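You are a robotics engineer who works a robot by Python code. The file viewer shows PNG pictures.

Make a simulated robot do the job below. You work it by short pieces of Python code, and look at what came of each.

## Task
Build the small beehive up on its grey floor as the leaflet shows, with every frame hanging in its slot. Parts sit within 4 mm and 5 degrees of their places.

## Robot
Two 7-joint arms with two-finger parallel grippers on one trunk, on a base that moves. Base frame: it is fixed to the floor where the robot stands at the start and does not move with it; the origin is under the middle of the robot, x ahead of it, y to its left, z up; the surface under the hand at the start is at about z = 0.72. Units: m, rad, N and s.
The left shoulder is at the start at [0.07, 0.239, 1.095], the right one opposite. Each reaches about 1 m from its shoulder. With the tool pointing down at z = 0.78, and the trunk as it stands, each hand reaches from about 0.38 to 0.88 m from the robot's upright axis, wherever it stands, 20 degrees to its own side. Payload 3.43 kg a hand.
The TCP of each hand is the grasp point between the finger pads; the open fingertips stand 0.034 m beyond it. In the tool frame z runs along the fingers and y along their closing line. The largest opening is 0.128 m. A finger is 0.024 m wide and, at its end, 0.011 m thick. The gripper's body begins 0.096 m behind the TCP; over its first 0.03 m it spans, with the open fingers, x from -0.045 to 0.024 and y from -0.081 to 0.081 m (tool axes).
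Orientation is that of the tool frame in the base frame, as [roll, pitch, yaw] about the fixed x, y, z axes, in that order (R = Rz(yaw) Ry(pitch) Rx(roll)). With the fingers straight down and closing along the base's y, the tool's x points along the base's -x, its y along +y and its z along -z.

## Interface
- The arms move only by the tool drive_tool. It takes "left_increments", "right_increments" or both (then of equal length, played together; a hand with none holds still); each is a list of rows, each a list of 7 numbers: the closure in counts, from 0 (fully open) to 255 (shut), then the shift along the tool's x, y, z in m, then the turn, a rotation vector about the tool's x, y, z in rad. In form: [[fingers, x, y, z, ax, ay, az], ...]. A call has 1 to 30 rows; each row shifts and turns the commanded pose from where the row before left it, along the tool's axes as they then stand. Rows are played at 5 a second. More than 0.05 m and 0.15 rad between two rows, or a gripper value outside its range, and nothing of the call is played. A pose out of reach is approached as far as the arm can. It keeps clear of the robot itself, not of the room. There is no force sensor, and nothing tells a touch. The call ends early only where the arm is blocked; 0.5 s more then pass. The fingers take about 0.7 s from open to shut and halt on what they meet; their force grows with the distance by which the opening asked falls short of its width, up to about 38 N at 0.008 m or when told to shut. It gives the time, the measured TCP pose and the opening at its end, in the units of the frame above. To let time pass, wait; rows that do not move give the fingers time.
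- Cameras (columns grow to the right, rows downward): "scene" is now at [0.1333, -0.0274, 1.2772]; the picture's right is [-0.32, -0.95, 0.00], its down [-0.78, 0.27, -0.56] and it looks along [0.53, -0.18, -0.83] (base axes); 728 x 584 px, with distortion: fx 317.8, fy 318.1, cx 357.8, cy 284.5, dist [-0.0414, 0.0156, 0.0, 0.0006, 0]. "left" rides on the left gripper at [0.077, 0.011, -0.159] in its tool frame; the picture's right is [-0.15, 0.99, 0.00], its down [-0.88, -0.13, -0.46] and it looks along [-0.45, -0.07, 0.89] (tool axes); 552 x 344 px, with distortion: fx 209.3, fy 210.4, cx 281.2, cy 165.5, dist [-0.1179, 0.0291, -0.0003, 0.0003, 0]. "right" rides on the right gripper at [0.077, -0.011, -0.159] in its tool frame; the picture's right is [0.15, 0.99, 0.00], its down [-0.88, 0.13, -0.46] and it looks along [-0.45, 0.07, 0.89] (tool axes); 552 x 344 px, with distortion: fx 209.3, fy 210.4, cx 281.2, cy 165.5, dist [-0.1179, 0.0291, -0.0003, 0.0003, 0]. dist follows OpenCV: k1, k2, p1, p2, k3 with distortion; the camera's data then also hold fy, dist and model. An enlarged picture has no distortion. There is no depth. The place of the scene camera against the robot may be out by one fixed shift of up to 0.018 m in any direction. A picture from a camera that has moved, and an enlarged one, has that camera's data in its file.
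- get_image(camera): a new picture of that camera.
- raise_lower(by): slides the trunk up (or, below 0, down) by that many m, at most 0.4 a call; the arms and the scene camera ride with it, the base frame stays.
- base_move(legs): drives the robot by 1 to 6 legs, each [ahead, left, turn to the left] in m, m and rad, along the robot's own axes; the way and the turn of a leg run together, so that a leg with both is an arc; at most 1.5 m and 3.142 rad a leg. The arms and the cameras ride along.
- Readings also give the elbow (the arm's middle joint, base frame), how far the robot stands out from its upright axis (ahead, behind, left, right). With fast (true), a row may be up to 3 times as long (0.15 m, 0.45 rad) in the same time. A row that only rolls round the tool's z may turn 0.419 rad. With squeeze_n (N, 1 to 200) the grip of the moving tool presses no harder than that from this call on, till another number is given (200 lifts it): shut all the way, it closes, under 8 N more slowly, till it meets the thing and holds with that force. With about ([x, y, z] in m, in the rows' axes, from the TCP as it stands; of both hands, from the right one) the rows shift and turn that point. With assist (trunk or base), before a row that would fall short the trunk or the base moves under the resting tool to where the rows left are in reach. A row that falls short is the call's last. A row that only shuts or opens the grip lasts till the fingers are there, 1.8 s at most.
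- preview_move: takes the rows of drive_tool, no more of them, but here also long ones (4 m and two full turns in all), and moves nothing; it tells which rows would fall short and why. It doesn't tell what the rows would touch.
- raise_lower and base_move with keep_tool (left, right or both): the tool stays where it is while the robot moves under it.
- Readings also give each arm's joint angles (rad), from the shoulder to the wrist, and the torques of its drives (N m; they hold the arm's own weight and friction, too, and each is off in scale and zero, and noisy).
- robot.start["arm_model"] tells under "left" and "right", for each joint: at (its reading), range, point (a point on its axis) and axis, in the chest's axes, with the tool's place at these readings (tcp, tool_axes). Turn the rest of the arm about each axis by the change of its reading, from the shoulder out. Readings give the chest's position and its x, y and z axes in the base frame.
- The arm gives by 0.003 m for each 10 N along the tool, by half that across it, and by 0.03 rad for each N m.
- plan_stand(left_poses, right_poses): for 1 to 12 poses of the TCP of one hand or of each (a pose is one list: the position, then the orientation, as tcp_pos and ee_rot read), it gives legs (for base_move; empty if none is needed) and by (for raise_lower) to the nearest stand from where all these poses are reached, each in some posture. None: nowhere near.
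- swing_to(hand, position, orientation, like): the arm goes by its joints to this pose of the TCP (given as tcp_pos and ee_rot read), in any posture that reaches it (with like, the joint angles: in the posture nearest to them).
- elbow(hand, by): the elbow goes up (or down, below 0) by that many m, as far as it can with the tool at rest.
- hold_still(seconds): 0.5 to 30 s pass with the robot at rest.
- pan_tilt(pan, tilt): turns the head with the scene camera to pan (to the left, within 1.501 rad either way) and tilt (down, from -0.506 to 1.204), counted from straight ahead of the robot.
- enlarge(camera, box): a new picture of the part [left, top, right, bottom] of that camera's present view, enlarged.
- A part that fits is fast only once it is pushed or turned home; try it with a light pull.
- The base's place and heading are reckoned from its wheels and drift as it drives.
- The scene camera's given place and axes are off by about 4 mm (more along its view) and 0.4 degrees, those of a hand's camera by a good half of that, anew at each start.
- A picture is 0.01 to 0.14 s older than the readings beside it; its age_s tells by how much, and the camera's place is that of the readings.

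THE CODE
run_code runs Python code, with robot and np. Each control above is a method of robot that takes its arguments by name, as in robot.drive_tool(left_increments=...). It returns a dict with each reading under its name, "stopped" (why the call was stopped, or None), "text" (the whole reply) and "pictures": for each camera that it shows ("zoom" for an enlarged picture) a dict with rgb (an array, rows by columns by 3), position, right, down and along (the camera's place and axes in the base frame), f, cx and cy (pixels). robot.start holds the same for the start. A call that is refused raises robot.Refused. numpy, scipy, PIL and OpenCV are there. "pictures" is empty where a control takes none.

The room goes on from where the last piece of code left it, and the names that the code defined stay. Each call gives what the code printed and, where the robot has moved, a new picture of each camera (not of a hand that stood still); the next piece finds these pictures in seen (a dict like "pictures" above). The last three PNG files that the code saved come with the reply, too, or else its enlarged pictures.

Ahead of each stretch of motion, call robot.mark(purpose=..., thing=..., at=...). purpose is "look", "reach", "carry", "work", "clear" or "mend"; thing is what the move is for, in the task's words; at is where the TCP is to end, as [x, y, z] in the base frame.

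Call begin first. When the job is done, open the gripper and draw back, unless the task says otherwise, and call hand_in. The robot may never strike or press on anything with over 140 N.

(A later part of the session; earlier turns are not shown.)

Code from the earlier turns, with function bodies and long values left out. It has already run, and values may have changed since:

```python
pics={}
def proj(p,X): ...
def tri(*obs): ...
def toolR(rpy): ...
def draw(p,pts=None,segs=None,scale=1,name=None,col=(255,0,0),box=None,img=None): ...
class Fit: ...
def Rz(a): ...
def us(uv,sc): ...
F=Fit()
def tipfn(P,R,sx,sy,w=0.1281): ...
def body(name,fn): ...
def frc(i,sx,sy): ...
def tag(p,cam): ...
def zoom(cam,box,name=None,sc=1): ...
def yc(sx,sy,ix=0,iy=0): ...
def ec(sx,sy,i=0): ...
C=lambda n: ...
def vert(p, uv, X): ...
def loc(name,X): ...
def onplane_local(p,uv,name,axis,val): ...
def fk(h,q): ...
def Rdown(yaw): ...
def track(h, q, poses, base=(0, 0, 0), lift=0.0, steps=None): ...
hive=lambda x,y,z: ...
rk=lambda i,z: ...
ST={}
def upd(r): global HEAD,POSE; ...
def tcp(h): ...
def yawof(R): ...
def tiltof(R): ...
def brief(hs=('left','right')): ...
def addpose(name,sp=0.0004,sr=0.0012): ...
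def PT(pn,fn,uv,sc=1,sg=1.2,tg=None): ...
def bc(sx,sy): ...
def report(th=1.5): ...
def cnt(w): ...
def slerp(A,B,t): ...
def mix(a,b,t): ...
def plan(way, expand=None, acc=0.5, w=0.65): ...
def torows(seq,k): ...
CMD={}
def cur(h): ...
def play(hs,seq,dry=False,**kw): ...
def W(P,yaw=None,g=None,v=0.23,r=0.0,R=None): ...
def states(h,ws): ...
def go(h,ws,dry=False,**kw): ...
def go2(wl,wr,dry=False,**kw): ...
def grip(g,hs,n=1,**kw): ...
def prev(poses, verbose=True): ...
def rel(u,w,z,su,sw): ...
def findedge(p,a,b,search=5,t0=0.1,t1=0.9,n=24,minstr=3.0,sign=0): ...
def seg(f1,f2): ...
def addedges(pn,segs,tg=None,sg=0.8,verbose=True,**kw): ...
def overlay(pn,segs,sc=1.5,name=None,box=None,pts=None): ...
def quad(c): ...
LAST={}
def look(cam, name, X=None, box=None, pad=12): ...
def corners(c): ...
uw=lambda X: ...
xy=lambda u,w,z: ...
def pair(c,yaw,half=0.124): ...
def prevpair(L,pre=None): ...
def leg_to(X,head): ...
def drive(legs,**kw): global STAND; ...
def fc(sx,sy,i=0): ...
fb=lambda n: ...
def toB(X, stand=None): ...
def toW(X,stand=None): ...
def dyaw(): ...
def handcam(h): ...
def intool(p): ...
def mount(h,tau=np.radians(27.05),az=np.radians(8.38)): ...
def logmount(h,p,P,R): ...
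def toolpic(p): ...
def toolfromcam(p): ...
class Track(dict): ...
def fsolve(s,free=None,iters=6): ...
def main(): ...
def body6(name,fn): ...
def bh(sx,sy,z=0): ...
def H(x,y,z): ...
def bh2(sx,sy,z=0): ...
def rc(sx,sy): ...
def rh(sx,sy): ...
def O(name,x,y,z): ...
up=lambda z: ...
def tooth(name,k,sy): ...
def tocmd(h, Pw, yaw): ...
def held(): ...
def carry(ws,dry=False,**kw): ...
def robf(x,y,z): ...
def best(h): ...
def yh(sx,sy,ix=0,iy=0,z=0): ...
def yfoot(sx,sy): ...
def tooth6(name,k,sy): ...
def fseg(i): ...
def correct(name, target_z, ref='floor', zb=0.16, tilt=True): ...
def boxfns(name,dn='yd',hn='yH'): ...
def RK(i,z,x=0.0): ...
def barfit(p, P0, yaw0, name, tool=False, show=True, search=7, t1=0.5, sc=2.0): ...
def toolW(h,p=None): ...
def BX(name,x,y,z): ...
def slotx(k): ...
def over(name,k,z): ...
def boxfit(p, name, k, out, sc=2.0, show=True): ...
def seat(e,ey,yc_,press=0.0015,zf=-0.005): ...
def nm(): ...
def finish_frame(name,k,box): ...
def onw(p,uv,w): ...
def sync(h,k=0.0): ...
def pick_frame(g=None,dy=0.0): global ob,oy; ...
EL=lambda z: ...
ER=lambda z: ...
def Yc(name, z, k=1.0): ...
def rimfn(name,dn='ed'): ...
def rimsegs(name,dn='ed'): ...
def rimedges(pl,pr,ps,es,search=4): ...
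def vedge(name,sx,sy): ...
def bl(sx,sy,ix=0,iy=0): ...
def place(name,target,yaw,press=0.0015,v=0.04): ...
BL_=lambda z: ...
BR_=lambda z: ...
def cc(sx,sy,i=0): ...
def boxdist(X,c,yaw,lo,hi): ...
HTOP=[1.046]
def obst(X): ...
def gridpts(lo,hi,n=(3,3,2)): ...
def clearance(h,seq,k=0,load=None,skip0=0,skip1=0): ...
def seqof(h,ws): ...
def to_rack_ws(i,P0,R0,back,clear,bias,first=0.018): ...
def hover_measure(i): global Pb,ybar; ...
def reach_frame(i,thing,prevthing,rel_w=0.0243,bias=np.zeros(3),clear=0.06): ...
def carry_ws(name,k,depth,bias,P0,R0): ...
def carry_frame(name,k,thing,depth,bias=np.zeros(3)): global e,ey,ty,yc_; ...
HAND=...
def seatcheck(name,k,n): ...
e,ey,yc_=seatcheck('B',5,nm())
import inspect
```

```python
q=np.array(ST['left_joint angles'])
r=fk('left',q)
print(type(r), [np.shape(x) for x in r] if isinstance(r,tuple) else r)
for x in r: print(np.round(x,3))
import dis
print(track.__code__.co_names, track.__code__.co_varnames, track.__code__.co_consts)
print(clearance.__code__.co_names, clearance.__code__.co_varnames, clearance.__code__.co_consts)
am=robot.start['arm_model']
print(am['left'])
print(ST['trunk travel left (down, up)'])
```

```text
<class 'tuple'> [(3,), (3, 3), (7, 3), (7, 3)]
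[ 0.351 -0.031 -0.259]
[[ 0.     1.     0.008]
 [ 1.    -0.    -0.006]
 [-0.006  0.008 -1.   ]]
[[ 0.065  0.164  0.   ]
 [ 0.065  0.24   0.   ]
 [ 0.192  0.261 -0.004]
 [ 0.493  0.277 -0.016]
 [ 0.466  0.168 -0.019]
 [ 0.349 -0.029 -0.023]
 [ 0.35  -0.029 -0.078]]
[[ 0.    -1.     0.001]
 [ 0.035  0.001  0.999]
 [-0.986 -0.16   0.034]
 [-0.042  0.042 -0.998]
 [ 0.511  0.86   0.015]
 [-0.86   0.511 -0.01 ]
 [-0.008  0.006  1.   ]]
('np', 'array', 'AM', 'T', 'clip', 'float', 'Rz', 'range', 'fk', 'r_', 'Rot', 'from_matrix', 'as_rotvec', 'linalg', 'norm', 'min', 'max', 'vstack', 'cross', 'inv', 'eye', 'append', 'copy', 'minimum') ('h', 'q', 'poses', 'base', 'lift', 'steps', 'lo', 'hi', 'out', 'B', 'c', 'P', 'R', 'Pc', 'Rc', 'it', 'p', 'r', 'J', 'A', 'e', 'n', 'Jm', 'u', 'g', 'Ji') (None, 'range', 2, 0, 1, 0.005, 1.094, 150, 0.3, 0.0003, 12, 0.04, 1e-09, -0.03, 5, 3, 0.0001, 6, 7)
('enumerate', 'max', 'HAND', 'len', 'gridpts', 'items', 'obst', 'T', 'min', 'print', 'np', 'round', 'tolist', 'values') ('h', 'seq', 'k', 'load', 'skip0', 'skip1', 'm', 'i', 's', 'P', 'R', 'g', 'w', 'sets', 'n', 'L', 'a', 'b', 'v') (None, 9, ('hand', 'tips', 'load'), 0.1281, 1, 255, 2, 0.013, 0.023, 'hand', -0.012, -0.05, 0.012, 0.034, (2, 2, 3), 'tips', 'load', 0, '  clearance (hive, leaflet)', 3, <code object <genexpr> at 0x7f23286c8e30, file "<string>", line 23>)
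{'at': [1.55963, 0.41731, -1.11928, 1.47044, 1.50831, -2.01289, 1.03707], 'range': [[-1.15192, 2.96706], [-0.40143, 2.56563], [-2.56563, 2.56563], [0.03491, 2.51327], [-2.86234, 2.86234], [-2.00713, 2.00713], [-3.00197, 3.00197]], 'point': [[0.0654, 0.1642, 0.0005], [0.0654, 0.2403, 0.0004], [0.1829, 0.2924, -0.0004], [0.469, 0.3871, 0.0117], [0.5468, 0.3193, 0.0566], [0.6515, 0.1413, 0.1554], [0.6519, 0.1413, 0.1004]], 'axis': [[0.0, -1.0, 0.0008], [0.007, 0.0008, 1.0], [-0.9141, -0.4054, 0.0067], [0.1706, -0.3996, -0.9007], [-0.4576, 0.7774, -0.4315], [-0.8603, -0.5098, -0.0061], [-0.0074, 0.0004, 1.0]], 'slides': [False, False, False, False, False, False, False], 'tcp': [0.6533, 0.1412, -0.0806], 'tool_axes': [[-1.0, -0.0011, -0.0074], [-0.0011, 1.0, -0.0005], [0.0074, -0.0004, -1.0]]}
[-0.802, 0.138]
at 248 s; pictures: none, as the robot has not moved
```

```python
ql=np.array(ST['left_joint angles']); qr=np.array(ST['right_joint angles'])
b=ST['robot x, y, heading']
o=track('left',ql,[(np.array(ST['left_tcp_pos']),CMD['left'][1])],base=tuple(b),lift=0.228)
print(o)
print(robot.preview_move(left_increments=[[200,0,0,-0.05,0,0,0]])['text'])
print(HAND)
```

```text
[(array([ 1.5895,  0.1419, -1.6735,  2.2504,  1.5263, -1.4799,  0.5247]), np.float64(1.195798509055366e-05), np.float64(0.2628825944447537), array([0.4323, 0.0277, 1.3288]))]
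every row is in reach
[[-0.045  -0.075  -0.16  ]
 [-0.045  -0.075  -0.128 ]
 [-0.045  -0.075  -0.096 ]
 [-0.045  -0.0375 -0.16  ]
 [-0.045  -0.0375 -0.128 ]
 [-0.045  -0.0375 -0.096 ]
 [-0.045   0.     -0.16  ]
 [-0.045   0.     -0.128 ]
 [-0.045   0.     -0.096 ]
 [-0.045   0.0375 -0.16  ]
 [-0.045   0.0375 -0.128 ]
 [-0.045   0.0375 -0.096 ]
 [-0.045   0.075  -0.16  ]
 [-0.045   0.075  -0.128 ]
 [-0.045   0.075  -0.096 ]
 [ 0.026  -0.075  -0.16  ]
 [ 0.026  -0.075  -0.128 ]
 [ 0.026  -0.075  -0.096 ]
 [ 0.026  -0.0375 -0.16  ]
 [ 0.026  -0.0375 -0.128 ]
 [ 0.026  -0.0375 -0.096 ]
 [ 0.026   0.     -0.16  ]
 [ 0.026   0.     -0.128 ]
 [ 0.026   0.     -0.096 ]
 [ 0.026   0.0375 -0.16  ]
 [ 0.026   0.0375 -0.128 ]
 [ 0.026   0.0375 -0.096 ]
 [ 0.026   0.075  -0.16  ]
 [ 0.026   0.075  -0.128 ]
 [ 0.026   0.075  -0.096 ]
 [ 0.055  -0.025  -0.195 ]
 [ 0.055  -0.025  -0.138 ]
 [ 0.055   0.0075 -0.195 ]
 [ 0.055   0.0075 -0.138 ]
 [ 0.055   0.04   -0.195 ]
 [ 0.055   0.04   -0.138 ]
 [ 0.0835 -0.025  -0.195 ]
 [ 0.0835 -0.025  -0.138 ]
 [ 0.0835  0.0075 -0.195 ]
 [ 0.0835  0.0075 -0.138 ]
 [ 0.0835  0.04   -0.195 ]
 [ 0.0835  0.04   -0.138 ]
 [ 0.112  -0.025  -0.195 ]
 [ 0.112  -0.025  -0.138 ]
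 [ 0.112   0.0075 -0.195 ]
 [ 0.112   0.0075 -0.138 ]
 [ 0.112   0.04   -0.195 ]
 [ 0.112   0.04   -0.138 ]
 [-0.08   -0.04   -0.2   ]
 [-0.08   -0.04   -0.12  ]
 [-0.08    0.04   -0.2   ]
 [-0.08    0.04   -0.12  ]
 [-0.04   -0.04   -0.2   ]
 [-0.04   -0.04   -0.12  ]
 [-0.04    0.04   -0.2   ]
 [-0.04    0.04   -0.12  ]]
at 248 s; pictures: scene
```

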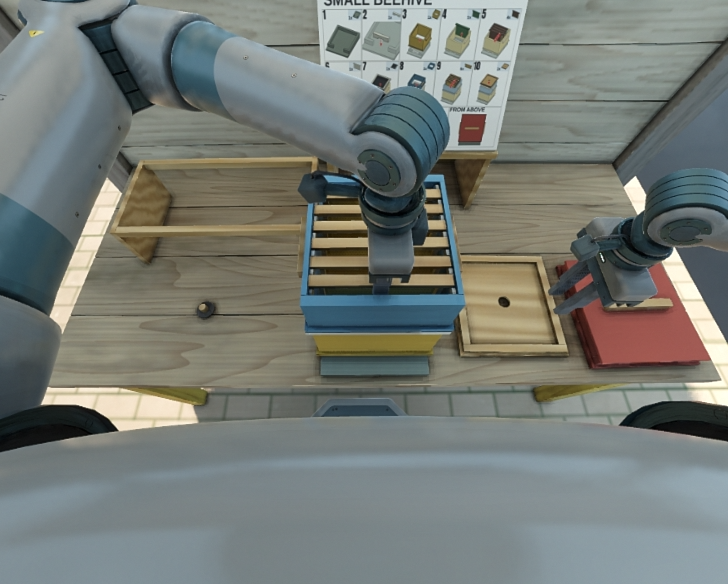

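```python
def boxdist(Xs,top=1.046):
    L=np.array([loc('floor',X) for X in Xs])
    Z=np.array([X[2] for X in Xs])
    dx=np.maximum(np.abs(L[:,0])-0.141,0); dy=np.maximum(np.abs(L[:,1])-0.140,0); dz=np.maximum(Z-top,0)
    return np.sqrt(dx**2+dy**2+dz**2)
def armpts(h,q,base,lift):
    p,R,J,A=fk(h,q)
    B=Rz(base[2]); c=np.array([base[0],base[1],1.094+lift])
    Jw=J@B.T+c
    pts=[]
    for a,b_ in [(Jw[1],Jw[3]),(Jw[3],Jw[4]),(Jw[4],Jw[5]),(Jw[5],Jw[6])]:
        pts+= [a+(b_-a)*s for s in np.linspace(0,1,8)]
    return np.array(pts),Jw
def lin(P0,P1,n): return [P0+(P1-P0)*s for s in np.linspace(0,1,n+1)[1:]]
yc=F.v['crown'][2]; yh_=0.093
def simulate(bu,bw,arr,lift=0.228,verbose=False):
    Xb=xy(bu,bw,0); base=(Xb[0],Xb[1],0.0995)
    res={}
    for h in ['left','right']:
        sx=arr if h=='left' else -arr
        q=np.array(ST[h+'_joint angles'])
        G=O('crown',sx*0.125,0,0.026); T=H(sx*0.125,0,0); T[2]=1.061+0.026
        R=Rdown(yc-np.pi/2)
        p,_,_,_=fk(h,q); P0=Rz(base[2])@p+np.array([base[0],base[1],1.094+lift])
        if h=='left':
            P1=P0+up(0.06); P2=G.copy(); P2[2]=1.12
            path=lin(P0,P1,2)+lin(P1,P2,8)+lin(P2,G,10)
        else:
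            P2=G.copy(); P2[2]=0.9
            path=lin(P0,P2,8)+lin(P2,G,4)
        n0=len(path)
        P3=G.copy(); P3[2]=1.115; P4=T.copy(); P4[2]=1.115
        path+=lin(G,P3,8)+lin(P3,P4,8)+[T]
        o=track(h,q,[(P,R) for P in path],base=base,lift=lift)
        cl=[boxdist(armpts(h,x[0],base,lift)[0]).min() for x in o]
        res[h]=(max(x[1] for x in o),min(x[2] for x in o),min(cl),o[n0-1][3][2],o[n0-1][0],o[-1][0])
    return res
for arr in (1,-1):
  for bu in (-0.075,-0.12):
    for bw in (-0.42,-0.5,-0.58):
        r=simulate(bu,bw,arr)
        print('left at',{1:'back',-1:'front'}[arr],bu,bw,*['| %s err %.3f marg %.2f clear %.3f elz %.2f'%((h,)+r[h][:4]) for h in r])
```

```text
left at back -0.075 -0.42 | left err 0.089 marg 0.00 clear 0.003 elz 1.11 | right err 0.082 marg 0.00 clear 0.202 elz 1.11
left at back -0.075 -0.5 | left err 0.000 marg 0.20 clear 0.023 elz 1.11 | right err 0.066 marg 0.00 clear 0.202 elz 1.09
left at back -0.075 -0.58 | left err 0.000 marg 0.24 clear 0.024 elz 1.11 | right err 0.018 marg 0.00 clear 0.202 elz 1.08
left at back -0.12 -0.42 | left err 0.152 marg 0.00 clear 0.000 elz 1.13 | right err 0.020 marg 0.00 clear 0.202 elz 1.12
left at back -0.12 -0.5 | left err 0.000 marg 0.10 clear 0.041 elz 1.12 | right err 0.005 marg 0.00 clear 0.202 elz 1.10
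left at back -0.12 -0.58 | left err 0.000 marg 0.24 clear 0.030 elz 1.12 | right err 0.000 marg 0.04 clear 0.202 elz 1.10
left at front -0.075 -0.42 | left err 0.039 marg 0.00 clear 0.000 elz 1.06 | right err 0.000 marg 0.14 clear 0.206 elz 1.15
left at front -0.075 -0.5 | left err 0.078 marg 0.00 clear 0.000 elz 1.07 | right err 0.000 marg 0.13 clear 0.206 elz 1.14
left at front -0.075 -0.58 | left err 0.083 marg 0.00 clear 0.000 elz 1.08 | right err 0.000 marg 0.04 clear 0.206 elz 1.14
left at front -0.12 -0.42 | left err 0.000 marg 0.04 clear 0.000 elz 1.07 | right err 0.000 marg 0.16 clear 0.206 elz 1.15
left at front -0.12 -0.5 | left err 0.016 marg 0.00 clear 0.000 elz 1.08 | right err 0.000 marg 0.15 clear 0.206 elz 1.15
left at front -0.12 -0.58 | left err 0.021 marg 0.00 clear 0.002 elz 1.09 | right err 0.020 marg 0.00 clear 0.206 elz 1.14
at 248 s; pictures: none, as the robot has not moved
```

```python
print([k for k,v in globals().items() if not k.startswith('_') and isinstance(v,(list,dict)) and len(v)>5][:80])
for arr in (1,-1):
  for bu in (-0.09,-0.13):
    for bw in (-0.66,-0.72,-0.78):
        r=simulate(bu,bw,arr)
        print('left at',{1:'back',-1:'front'}[arr],bu,bw,*['| %s err %.3f marg %.2f clear %.3f elz %.2f'%((h,)+r[h][:4]) for h in r])
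```

```text
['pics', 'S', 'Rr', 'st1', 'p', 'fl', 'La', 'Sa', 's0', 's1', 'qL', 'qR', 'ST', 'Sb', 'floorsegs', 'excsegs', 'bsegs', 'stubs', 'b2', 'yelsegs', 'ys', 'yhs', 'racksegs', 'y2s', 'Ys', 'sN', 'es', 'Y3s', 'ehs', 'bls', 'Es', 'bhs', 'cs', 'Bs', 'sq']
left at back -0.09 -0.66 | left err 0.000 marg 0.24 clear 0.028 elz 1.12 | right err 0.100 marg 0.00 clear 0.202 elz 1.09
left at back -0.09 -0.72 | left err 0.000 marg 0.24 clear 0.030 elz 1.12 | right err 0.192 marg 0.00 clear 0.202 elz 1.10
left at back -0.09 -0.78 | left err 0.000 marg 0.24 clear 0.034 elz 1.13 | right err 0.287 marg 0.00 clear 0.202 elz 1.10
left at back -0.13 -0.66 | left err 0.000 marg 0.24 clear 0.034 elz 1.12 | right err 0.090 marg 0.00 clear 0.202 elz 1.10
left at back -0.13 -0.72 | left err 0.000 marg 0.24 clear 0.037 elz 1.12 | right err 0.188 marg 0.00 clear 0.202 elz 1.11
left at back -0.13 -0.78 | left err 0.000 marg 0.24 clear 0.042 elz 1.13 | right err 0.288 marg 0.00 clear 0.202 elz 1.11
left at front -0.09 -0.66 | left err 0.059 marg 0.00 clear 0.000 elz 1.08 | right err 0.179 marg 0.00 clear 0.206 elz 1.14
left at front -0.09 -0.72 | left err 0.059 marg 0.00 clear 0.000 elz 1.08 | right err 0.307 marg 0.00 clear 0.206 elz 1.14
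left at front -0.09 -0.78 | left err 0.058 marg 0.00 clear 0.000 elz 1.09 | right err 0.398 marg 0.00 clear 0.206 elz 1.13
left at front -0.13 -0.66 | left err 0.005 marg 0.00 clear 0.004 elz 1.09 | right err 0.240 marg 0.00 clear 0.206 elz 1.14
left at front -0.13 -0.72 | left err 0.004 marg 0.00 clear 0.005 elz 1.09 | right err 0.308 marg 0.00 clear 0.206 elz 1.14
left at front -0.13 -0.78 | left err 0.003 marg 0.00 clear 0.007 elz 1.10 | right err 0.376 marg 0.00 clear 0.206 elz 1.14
at 248 s; pictures: none, as the robot has not moved
```

```python
from scipy.spatial.transform import Rotation as Rot
from scipy.optimize import least_squares
def lims(h):
    r=np.array(robot.start['arm_model'][h]['range']); return r[:,0],r[:,1]
def ik_el(h,q0,P,R,base,lift,elz):
    B=Rz(base[2]); c=np.array([base[0],base[1],1.094+lift]); lo,hi=lims(h)
    Pc=B.T@(P-c); Rc=B.T@R
    def f(q):
        p,r,J,A=fk(h,q)
        return np.r_[(p-Pc)*10,Rot.from_matrix(r@Rc.T).as_rotvec()*3,(J[3][2]+c[2]-elz)*1]
    s=least_squares(f,np.clip(q0,lo+0.02,hi-0.02),bounds=(lo+0.01,hi-0.01))
    return s.x,np.linalg.norm(s.fun[:3])/10
for arr,bu,bw,lift in [(1,-0.09,-0.5,0.228),(1,-0.12,-0.56,0.228),(1,-0.12,-0.56,0.30),(-1,-0.12,-0.42,0.228),(-1,-0.12,-0.5,0.228)]:
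    Xb=xy(bu,bw,0); base=(Xb[0],Xb[1],0.0995)
    G=O('crown',arr*0.125,0,0.026); R=Rdown(yc-np.pi/2)
    q=np.array(ST['left_joint angles']); print(arr,bu,bw,lift)
    for elz in (1.12,1.17,1.22,1.27,1.32):
        q,er=ik_el('left',q,G,R,base,lift,elz)
        pts,Jw=armpts('left',q,base,lift); lo,hi=lims('left')
        print('   elz %.2f err %.3f clear %.3f marg %.2f'%(Jw[3][2],er,boxdist(pts).min(),np.minimum(q-lo,hi-q).min()),np.round(q,2),np.round(uw(Jw[3]),2))
```

```text
1 -0.09 -0.5 0.228
   elz 1.12 err 0.000 clear 0.031 marg 0.16 [ 1.05 -0.24 -1.65  0.79  1.17 -1.26 -0.48] [ 0.33 -0.39  1.12]
   elz 1.17 err 0.000 clear 0.075 marg 0.11 [ 1.22 -0.29 -2.07  0.79  1.6  -1.06 -0.44] [ 0.35 -0.41  1.17]
   elz 1.21 err 0.000 clear 0.114 marg 0.01 [ 1.35 -0.39 -2.48  0.79  2.07 -0.86 -0.5 ] [ 0.35 -0.44  1.21]
   elz 1.21 err 0.001 clear 0.115 marg 0.01 [ 1.35 -0.39 -2.49  0.8   2.08 -0.85 -0.5 ] [ 0.35 -0.44  1.21]
   elz 1.22 err 0.002 clear 0.116 marg 0.01 [ 1.36 -0.39 -2.49  0.81  2.08 -0.85 -0.5 ] [ 0.35 -0.44  1.22]
1 -0.12 -0.56 0.228
   elz 1.12 err 0.000 clear 0.034 marg 0.28 [ 1.07 -0.12 -1.63  0.86  1.18 -1.26 -0.54] [ 0.31 -0.4   1.12]
   elz 1.17 err 0.000 clear 0.077 marg 0.24 [ 1.23 -0.16 -2.02  0.86  1.56 -1.06 -0.49] [ 0.33 -0.42  1.17]
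   elz 1.22 err 0.000 clear 0.122 marg 0.11 [ 1.37 -0.28 -2.46  0.86  2.04 -0.84 -0.56] [ 0.34 -0.45  1.22]
   elz 1.23 err 0.001 clear 0.132 marg 0.01 [ 1.4  -0.31 -2.56  0.86  2.17 -0.79 -0.59] [ 0.34 -0.46  1.23]
   elz 1.23 err 0.001 clear 0.132 marg 0.01 [ 1.41 -0.31 -2.56  0.87  2.16 -0.79 -0.59] [ 0.34 -0.46  1.23]
1 -0.12 -0.56 0.3
   elz 1.12 err 0.000 clear 0.080 marg 0.01 [ 0.73 -0.39 -0.42  0.49  0.02 -1.31 -1.03] [ 0.23 -0.49  1.12]
   elz 1.17 err 0.000 clear 0.084 marg 0.14 [ 0.99 -0.26 -1.75  0.49  1.3  -1.09 -0.73] [ 0.28 -0.46  1.17]
   elz 1.21 err 0.000 clear 0.131 marg 0.01 [ 1.16 -0.36 -2.56  0.49  2.17 -0.86 -0.77] [ 0.3  -0.49  1.21]
   elz 1.21 err 0.001 clear 0.132 marg 0.01 [ 1.16 -0.35 -2.56  0.51  2.16 -0.85 -0.76] [ 0.3  -0.48  1.21]
   elz 1.22 err 0.002 clear 0.132 marg 0.01 [ 1.17 -0.35 -2.56  0.53  2.16 -0.84 -0.74] [ 0.3  -0.48  1.22]
-1 -0.12 -0.42 0.228
   elz 1.12 err 0.000 clear 0.027 marg 0.08 [ 1.06 -0.32 -1.96  1.31  1.15 -1.26  0.2 ] [ 0.29 -0.34  1.12]
   elz 1.17 err 0.000 clear 0.062 marg 0.01 [ 1.21 -0.39 -2.15  1.31  1.33 -1.08  0.27] [ 0.3  -0.37  1.17]
   elz 1.17 err 0.001 clear 0.063 marg 0.01 [ 1.21 -0.39 -2.15  1.31  1.33 -1.08  0.27] [ 0.3  -0.37  1.17]
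   elz 1.17 err 0.002 clear 0.064 marg 0.01 [ 1.22 -0.39 -2.16  1.32  1.34 -1.07  0.27] [ 0.3  -0.37  1.17]
   elz 1.18 err 0.002 clear 0.065 marg 0.01 [ 1.22 -0.39 -2.16  1.32  1.34 -1.06  0.28] [ 0.3  -0.37  1.18]
-1 -0.12 -0.5 0.228
   elz 1.12 err 0.000 clear 0.027 marg 0.26 [ 1.09 -0.14 -1.98  1.56  1.08 -1.27  0.28] [ 0.31 -0.35  1.12]
   elz 1.17 err 0.000 clear 0.064 marg 0.19 [ 1.23 -0.21 -2.15  1.56  1.21 -1.09  0.37] [ 0.33 -0.37  1.17]
   elz 1.22 err 0.000 clear 0.103 marg 0.09 [ 1.36 -0.31 -2.31  1.56  1.33 -0.9   0.44] [ 0.33 -0.41  1.22]
   elz 1.25 err 0.000 clear 0.129 marg 0.01 [ 1.45 -0.39 -2.43  1.56  1.42 -0.76  0.48] [ 0.33 -0.44  1.25]
   elz 1.25 err 0.001 clear 0.129 marg 0.01 [ 1.45 -0.39 -2.43  1.57  1.42 -0.76  0.48] [ 0.33 -0.44  1.25]
at 248 s; pictures: none, as the robot has not moved
```

```python
for arr in (1,-1):
 for lift in (0.30,0.36):
  for bu in (-0.06,-0.11):
    for bw in (-0.5,-0.58):
        r=simulate(bu,bw,arr,lift)
        print('left at',{1:'back',-1:'front'}[arr],lift,bu,bw,*['| %s err %.3f marg %.2f clear %.3f elz %.2f'%((h,)+r[h][:4]) for h in r])
```

```text
left at back 0.3 -0.06 -0.5 | left err 0.000 marg 0.13 clear 0.047 elz 1.14 | right err 0.082 marg 0.00 clear 0.202 elz 1.12
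left at back 0.3 -0.06 -0.58 | left err 0.000 marg 0.24 clear 0.039 elz 1.14 | right err 0.031 marg 0.00 clear 0.202 elz 1.11
left at back 0.3 -0.11 -0.5 | left err 0.051 marg 0.00 clear 0.065 elz 1.17 | right err 0.014 marg 0.00 clear 0.202 elz 1.13
left at back 0.3 -0.11 -0.58 | left err 0.000 marg 0.24 clear 0.057 elz 1.15 | right err 0.000 marg 0.03 clear 0.202 elz 1.12
left at back 0.36 -0.06 -0.5 | left err 1.134 marg 0.00 clear 0.054 elz 1.20 | right err 0.058 marg 0.00 clear 0.202 elz 1.15
left at back 0.36 -0.06 -0.58 | left err 0.000 marg 0.24 clear 0.067 elz 1.17 | right err 0.010 marg 0.00 clear 0.202 elz 1.14
left at back 0.36 -0.11 -0.5 | left err 1.087 marg 0.00 clear 0.075 elz 1.19 | right err 0.000 marg 0.01 clear 0.202 elz 1.16
left at back 0.36 -0.11 -0.58 | left err 0.804 marg 0.00 clear 0.104 elz 1.21 | right err 0.000 marg 0.04 clear 0.202 elz 1.15
left at front 0.3 -0.06 -0.5 | left err 0.094 marg 0.00 clear 0.000 elz 1.08 | right err 0.000 marg 0.14 clear 0.206 elz 1.17
left at front 0.3 -0.06 -0.58 | left err 0.101 marg 0.00 clear 0.000 elz 1.09 | right err 0.000 marg 0.05 clear 0.206 elz 1.16
left at front 0.3 -0.11 -0.5 | left err 0.025 marg 0.00 clear 0.006 elz 1.10 | right err 0.000 marg 0.15 clear 0.206 elz 1.17
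left at front 0.3 -0.11 -0.58 | left err 0.031 marg 0.00 clear 0.008 elz 1.10 | right err 0.011 marg 0.00 clear 0.206 elz 1.17
left at front 0.36 -0.06 -0.5 | left err 0.070 marg 0.00 clear 0.011 elz 1.11 | right err 0.000 marg 0.15 clear 0.206 elz 1.20
left at front 0.36 -0.06 -0.58 | left err 0.078 marg 0.00 clear 0.013 elz 1.11 | right err 0.000 marg 0.03 clear 0.206 elz 1.19
left at front 0.36 -0.11 -0.5 | left err 0.004 marg 0.00 clear 0.018 elz 1.12 | right err 0.000 marg 0.16 clear 0.206 elz 1.20
left at front 0.36 -0.11 -0.58 | left err 0.010 marg 0.00 clear 0.019 elz 1.12 | right err 0.031 marg 0.00 clear 0.206 elz 1.20
at 248 s; pictures: none, as the robot has not moved
```

```python
look('scene','s105_c',box=[440,240,590,370])
look('right','r105')
from PIL import Image
Image.fromarray(pics['r105']['rgb']).resize((1104,688)).save('r105.png')
Image.fromarray(pics['s105_c']['rgb']).save('s105.png')
```

```text
at 248 s; pictures: r105.png, s105.png
```

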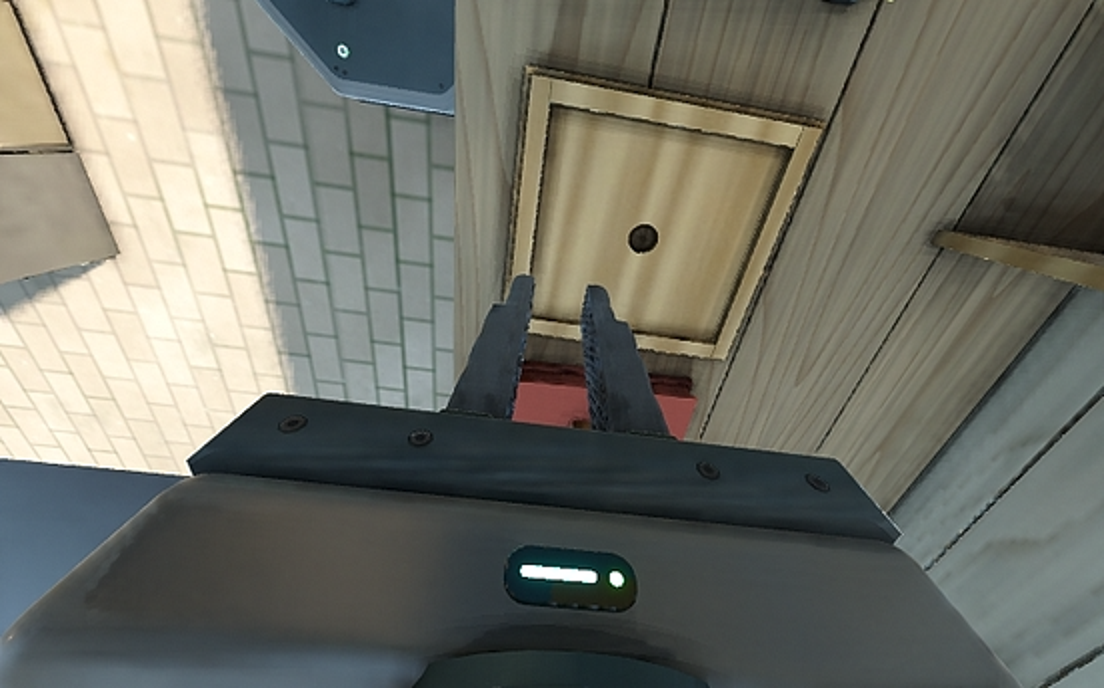

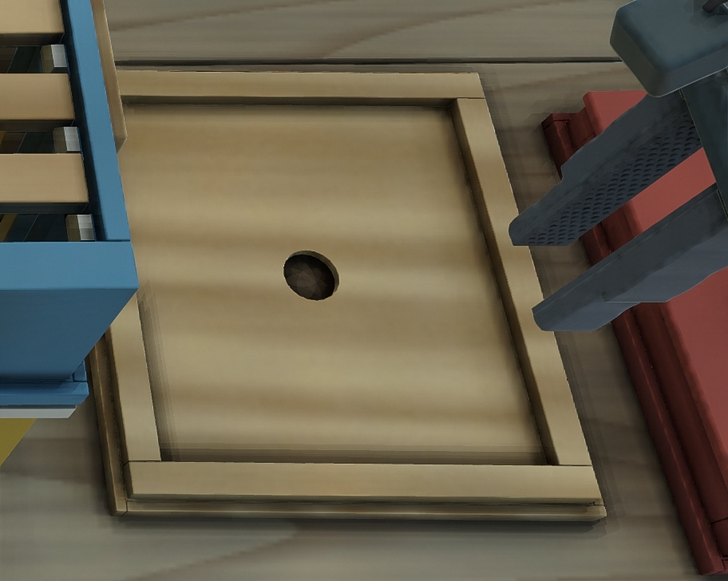

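```python
def cpt(x,y,z): return O('crown',x,y,z)
def ring(fn,r,z,n=24,c=(0,0)): 
    P=[fn(c[0]+r*np.cos(a),c[1]+r*np.sin(a),z) for a in np.linspace(0,2*np.pi,n+1)]
    return list(zip(P[:-1],P[1:]))
def rect(fn,a,b,z):
    P=[fn(a,b,z),fn(-a,b,z),fn(-a,-b,z),fn(a,-b,z)]
    return [(P[i],P[(i+1)%4]) for i in range(4)]
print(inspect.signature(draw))
look('scene','s105_h',box=[484,282,524,322])
look('scene','s105_k',box=[535,325,580,365])
look('right','r105_h',box=[300,100,345,140])
look('right','r105_k',box=[245,20,295,65])
import cv2
def ov(pn,segs,sc=1,col=(255,0,0)):
    p=C(pn); im=cv2.resize(pics[pn]['rgb'],None,fx=sc,fy=sc,interpolation=cv2.INTER_CUBIC).copy()
    for a,b_ in segs:
        pts=np.array([np.ravel(proj(p,a+(b_-a)*s)) for s in np.linspace(0,1,9)])
        pts=((pts+0.5)*sc-0.5)*16
        if np.abs(pts).max()<1e6: cv2.polylines(im,[np.round(pts).astype(np.int32)],False,col,1,cv2.LINE_AA,4)
    return im
sg=ring(cpt,0.016,-0.010)+ring(cpt,0.016,-0.016)+rect(cpt,0.134,0.126,0)+rect(cpt,0.141,0.133,-0.009)+rect(cpt,0.141,0.133,-0.0235)
ims=[ov(n,sg) for n in ['s105_h','s105_k','r105_h','r105_k']]
print([i.shape for i in ims])
def tile(ims,name,cols=2):
    h=max(i.shape[0] for i in ims); w=max(i.shape[1] for i in ims)
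    rows=(len(ims)+cols-1)//cols
    o=np.zeros((h*rows,w*cols,3),np.uint8)
    for k,i in enumerate(ims): o[(k//cols)*h:(k//cols)*h+i.shape[0],(k%cols)*w:(k%cols)*w+i.shape[1]]=i
    Image.fromarray(o).save(name)
tile(ims,'t.png')
```

```text
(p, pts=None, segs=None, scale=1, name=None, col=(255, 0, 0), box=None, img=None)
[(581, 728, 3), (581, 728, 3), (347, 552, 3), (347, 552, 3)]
at 248 s; pictures: t.png
```

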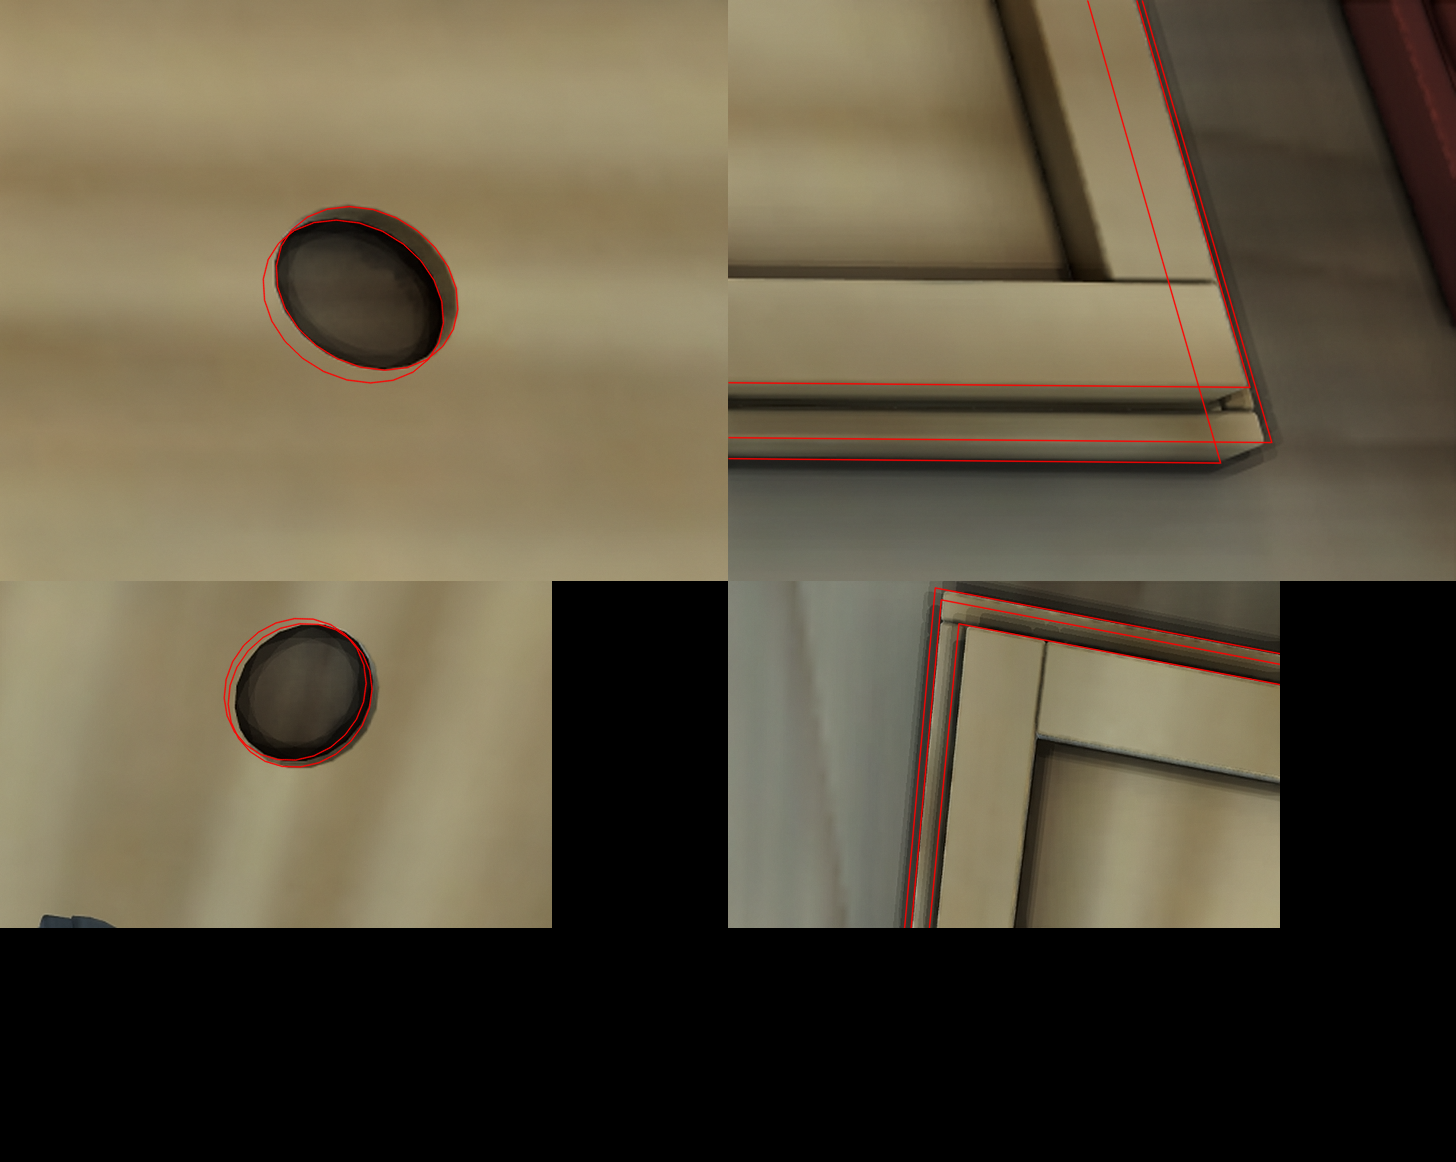

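```python
look('scene','s105_p',box=[185,290,227,330])
print([k for k in pics if k.endswith('_p') or 'small' in k])
ims=[pics[n]['rgb'] for n in ['s105_p','s2_small','r0_small','l21_p']]
print([i.shape for i in ims])
tile(ims,'t.png')
```

```text
['r0_small', 's2_small', 'l21_p', 's105_p']
[(581, 728, 3), (581, 728, 3), (347, 552, 3), (347, 552, 3)]
at 248 s; pictures: t.png
```

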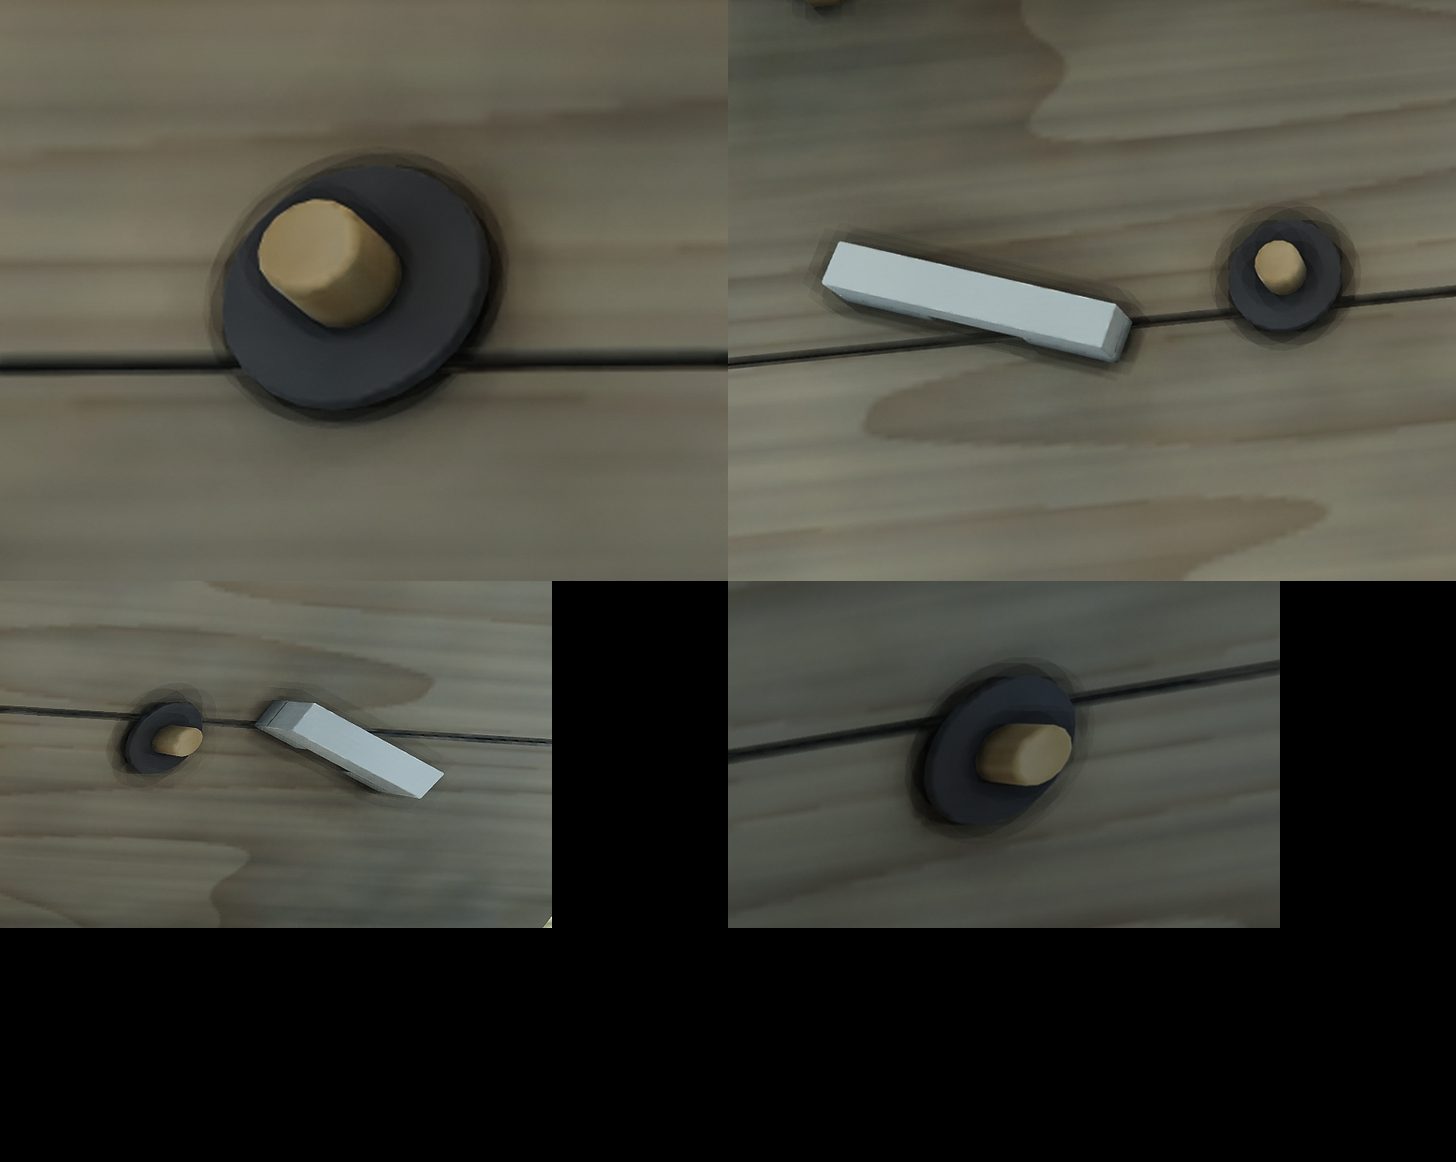

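```python
K=tri((C('s105_p'),(310,245)),(C('s2_small'),(550,263)),(C('l21_p'),(319,171)),(C('r0_small'),(190,160)))
print(K)
K0=np.array(K[0] if isinstance(K,tuple) else K)
def ppt(x,y,z): return np.array([K0[0]+x,K0[1]+y,z])
sg=ring(ppt,0.009,K0[2])+ring(ppt,0.009,0.730)+ring(ppt,0.0225,0.730)+ring(ppt,0.0225,0.726)
tile([ov(n,sg) for n in ['s105_p','s2_small','r0_small','l21_p']],'t.png')
```

```text
(array([0.346 , 0.153 , 0.7485]), [0.0007, 0.0003, 0.0006, 0.0006])
at 248 s; pictures: t.png
```

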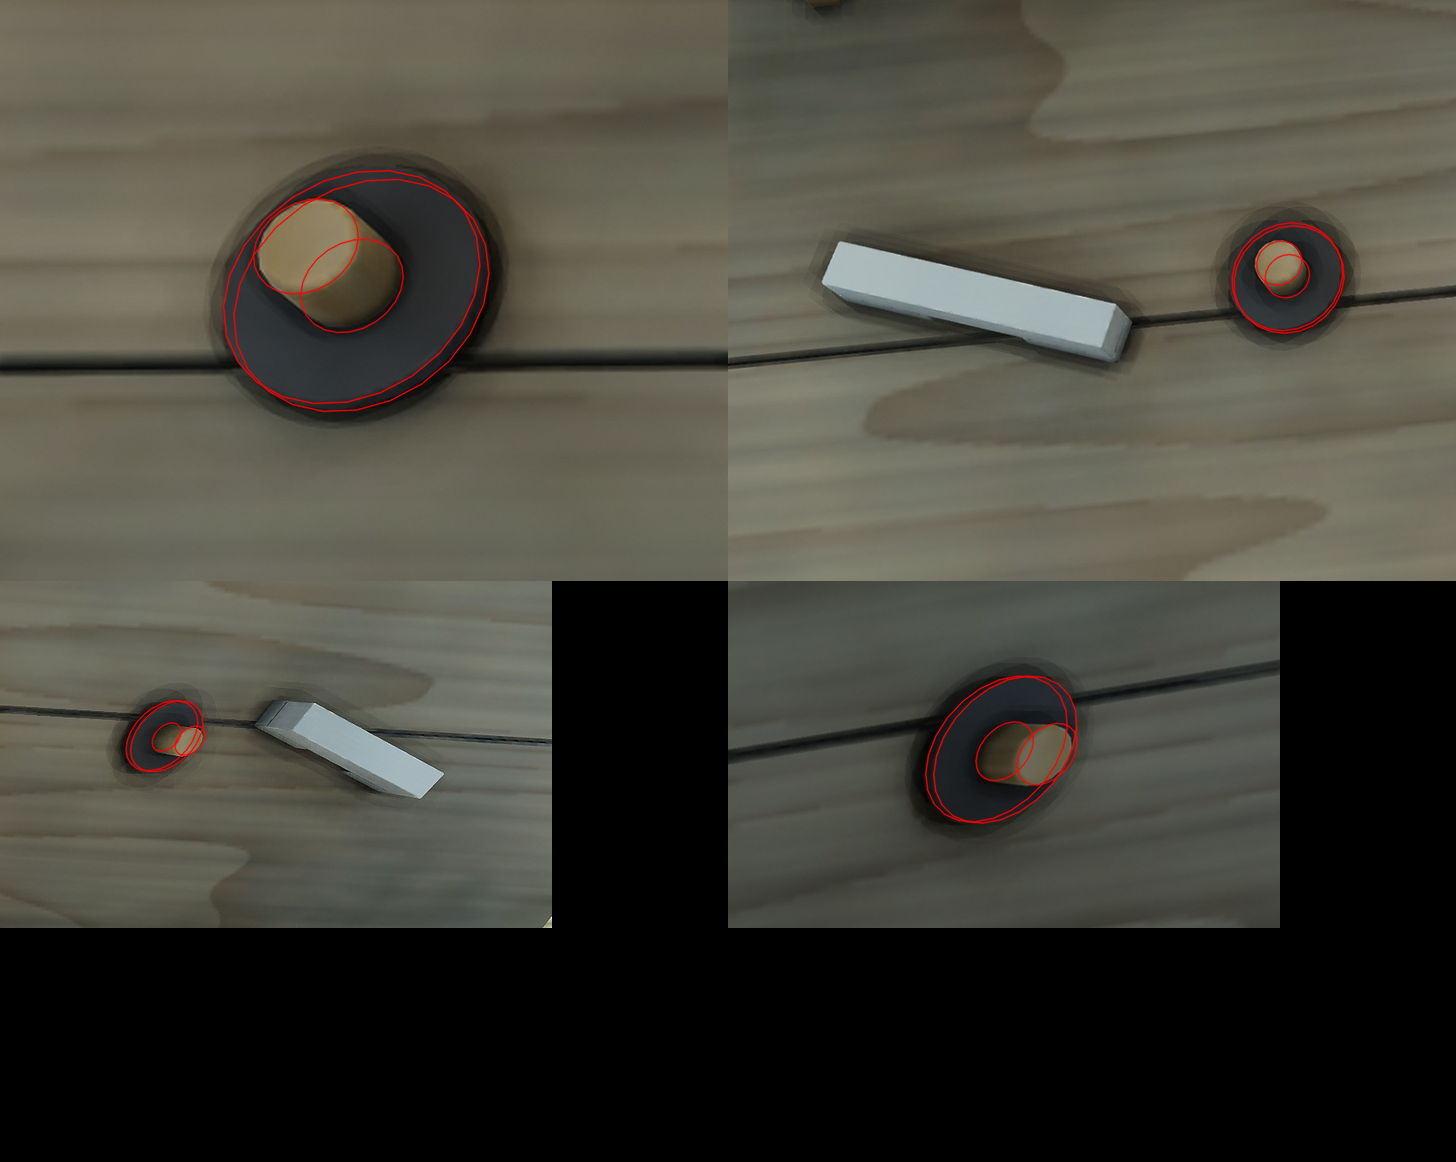

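```python
PLUG=np.array([0.3462,0.1530,0.7485])
P,R=CMD['left']
robot.mark(purpose='clear',thing='light frame',at=(P+up(0.075)).tolist())
grip(cnt(0.0235),['left'])
LAST['left']=tag(robot.get_image(camera='left')['pictures']['left'],'left')
sync('left',0.0)
P,R=CMD['left']
go('left',[W(P+up(0.018),R=R,v=0.045),W(P+up(0.075),R=R,v=0.2)])
brief()
look('scene','s106_b',box=[290,160,470,320])
Image.fromarray(pics['s106_b']['rgb']).save('d.png')
```

```text
grip [0.0233] None
  left 6 rows; err [-0.8249  0.9453 -0.1095] mm [-0.001  -0.0007 -0.0001] w 0.0233 t 250.2
t 250.2 stopped None base [-0.0427, -0.2814, 0.083] chest [-0.0404, -0.285, 1.3218]
  left [ 0.3142 -0.2859  1.1369] yaw -1.4966 tilt [-0.001  -0.0007] w 0.0233 q [1.651, 0.164, -1.482, 2.262, 1.693, -1.597, 0.531] el [0.4287, 0.0307, 1.3585]
  right [ 0.3477 -0.6309  0.9685] yaw -1.5056 tilt [-0.0001  0.0016] w 0.0279 q [1.333, 1.367, -1.73, 2.423, -1.904, 1.356, -0.463] el [0.1894, -0.9179, 1.2912]
at 250 s; pictures: scene, left, d.png
```

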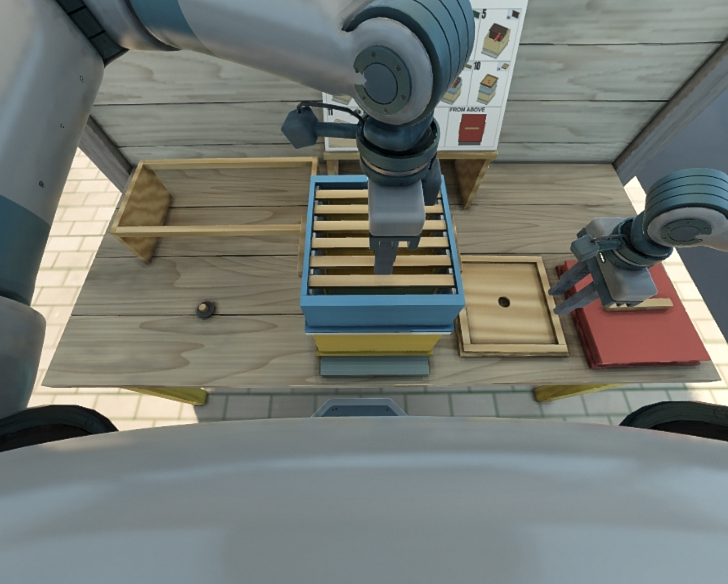

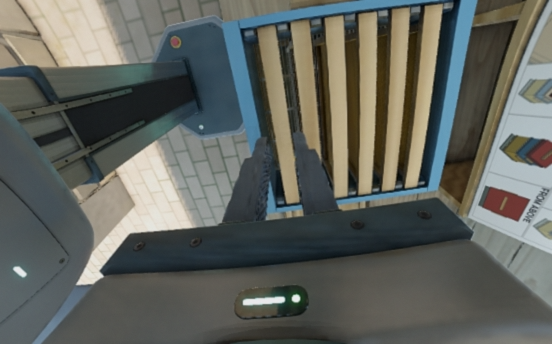

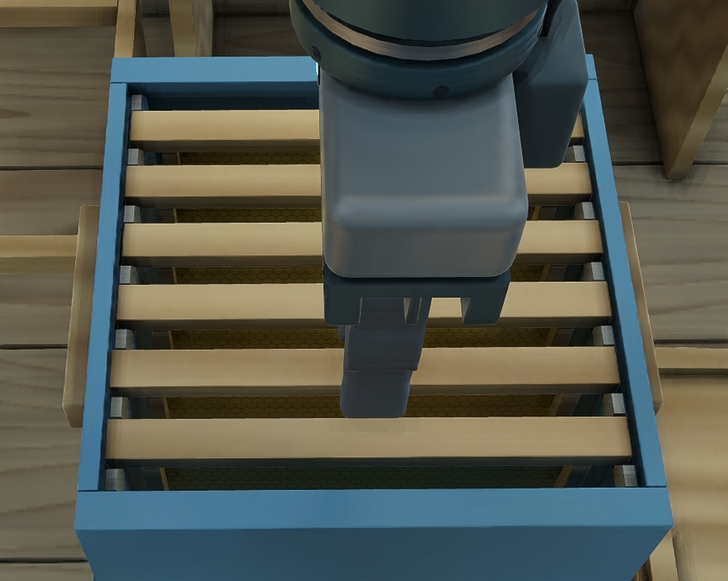

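```python
print([np.round(loc('crown',O('roof',x,0.138,0)),4) for x in (-0.14,0,0.14)])
yc=F.v['crown'][2]
GC=O('crown',0,-0.0716,0); GC[2]=0.7595
hovR=GC.copy(); hovR[2]=0.781
hovL=PLUG+up(0.034+0.010)
yL=0.093-np.pi/2
wl=[W(toB(xy(0.33,-0.06,1.125)),yL-dyaw(),g=cnt(0.032),r=0.08,v=0.25),W(toB(hovL+up(0.07)),yL-dyaw(),r=0.04,v=0.25),W(toB(hovL),yL-dyaw(),v=0.15)]
wr=[W(toB(hovR+up(0.06)),yc-dyaw(),g=0,r=0.03),W(toB(hovR),yc-dyaw(),v=0.12)]
HTOP[0]=1.046
clearance('left',seqof('left',wl)); clearance('right',seqof('right',wr))
out=go2(wl,wr,dry=True)
print(type(out))
prev({'left':[(w['P'],w['R']) if isinstance(w,dict) else None for w in wl]}) if isinstance(wl[0],dict) else print(wl[0])
```

```text
[array([-0.1686, -0.1764,  0.019 ]), array([-0.0287, -0.1714,  0.019 ]), array([ 0.1112, -0.1665,  0.019 ])]
Traceback (most recent call last):
  File "code102", line 10, in <module>
    clearance('left',seqof('left',wl)); clearance('right',seqof('right',wr))
    ~~~~~~~~~^^^^^^^^^^^^^^^^^^^^^^^^^
TypeError: boxdist() takes from 1 to 2 positional arguments but 5 were given
at 250 s; pictures: none, as the robot has not moved
```

```python
hivedist=boxdist
def clear2(h,ws,load=None,skip0=0,skip1=0):
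    seq=seqof(h,ws); m={}
    for i,s in enumerate(seq):
        P,R=s[0],s[1]
        Hd=HAND.copy()
        if h=='right': Hd[:,1]*=-1
        tips=np.array([[x,y,0.034] for x in (-0.012,0.012) for y in (-0.076,0,0.076)])
        sets={'hand':Hd,'tips':tips}
        if load is not None and skip0<=i<len(seq)-skip1: sets['load']=load
        for n,L in sets.items():
            X=np.array([toW(P+R@x) for x in L])
            m[n]=min(m.get(n,9),hivedist(X,HTOP[0]).min())
    print(h,len(seq),{k:round(v,3) for k,v in m.items()})
    return seq
sl=clear2('left',wl); sr=clear2('right',wr)
print(sl[0])
out=go2(wl,wr,dry=True)
print(type(out), out if not isinstance(out,(tuple,list,dict)) else len(out))
```

```text
Traceback (most recent call last):
  File "code103", line 16, in <module>
    sl=clear2('left',wl); sr=clear2('right',wr)
  File "code103", line 5, in clear2
    P,R=s[0],s[1]
             ~^^^
IndexError: list index out of range
at 250 s; pictures: none, as the robot has not moved
```

```python
sq=seqof('left',wl); print(len(sq), sq[0]); print(wl[0])
out=go2(wl,wr,dry=True); print(type(out)); print(out if out is None else [np.shape(o) for o in out])
```

```text
18 [(array([ 0.315 , -0.2868,  1.137 ]), array([[-0.0743,  0.9972,  0.    ],
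       [ 0.9972,  0.0743,  0.    ],
       [ 0.    ,  0.    , -1.    ]]), np.float64(208.0))]
{'P': array([ 0.3442, -0.03  ,  1.125 ]), 'R': array([[-0.0764,  0.9971,  0.    ],
       [ 0.9971,  0.0764,  0.    ],
       [ 0.    ,  0.    , -1.    ]]), 'g': 191.2997658079625, 'v': 0.25, 'r': 0.08}
21 rows: every row is in reach
<class 'dict'>
[(), (), (), ()]
at 250 s; pictures: scene
```

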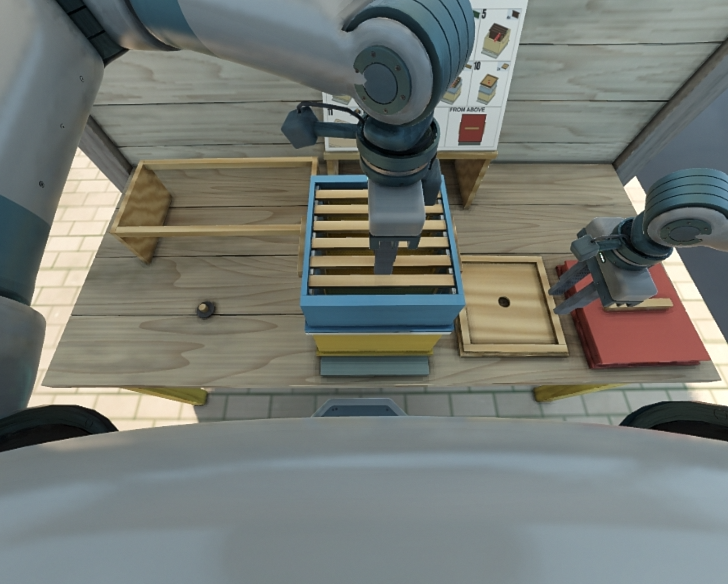

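```python
def clear2(h,ws,load=None,skip0=0,skip1=0):
    seq=[s[0] for s in seqof(h,ws)]; m={}
    for i,(P,R,g) in enumerate(seq):
        Hd=HAND.copy()
        if h=='right': Hd[:,1]*=-1
        a=0.1281*(1-g/255)/2+0.012
        tips=np.array([[x,y,0.034] for x in (-0.012,0.012) for y in (-a,0,a)])
        sets={'hand':Hd,'tips':tips}
        if load is not None and skip0<=i<len(seq)-skip1: sets['load']=load
        for n,L in sets.items():
            X=np.array([toW(P+R@x) for x in L])
            m[n]=min(m.get(n,9),hivedist(X,HTOP[0]).min())
    b=ST['robot x, y, heading']; lift=ST['chest position'][2]-1.094
    o=track(h,np.array(ST[h+'_joint angles']),[(P,R) for P,R,g in seq],base=tuple(b),lift=lift)
    m['arm']=min(hivedist([toW(x) for x in armpts(h,x_[0],b,lift)[0]],HTOP[0]).min() for x_ in o)
    print(h,len(seq),{k:round(float(v),3) for k,v in m.items()},'ik err %.4f marg %.2f'%(max(x[1] for x in o),min(x[2] for x in o)),np.round(o[-1][0],2))
    return seq
sl=clear2('left',wl); sr=clear2('right',wr)
```

```text
left 18 {'hand': 0.142, 'tips': 0.051, 'arm': 0.242} ik err 0.0000 marg 0.07 [ 0.85  1.14 -1.52  1.93  1.05 -1.13 -0.67]
right 17 {'hand': 0.109, 'tips': 0.192, 'arm': 0.23} ik err 0.0000 marg 0.09 [ 0.87  1.18 -1.55  1.81 -2.02  1.04 -2.37]
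at 250 s; pictures: none, as the robot has not moved
```

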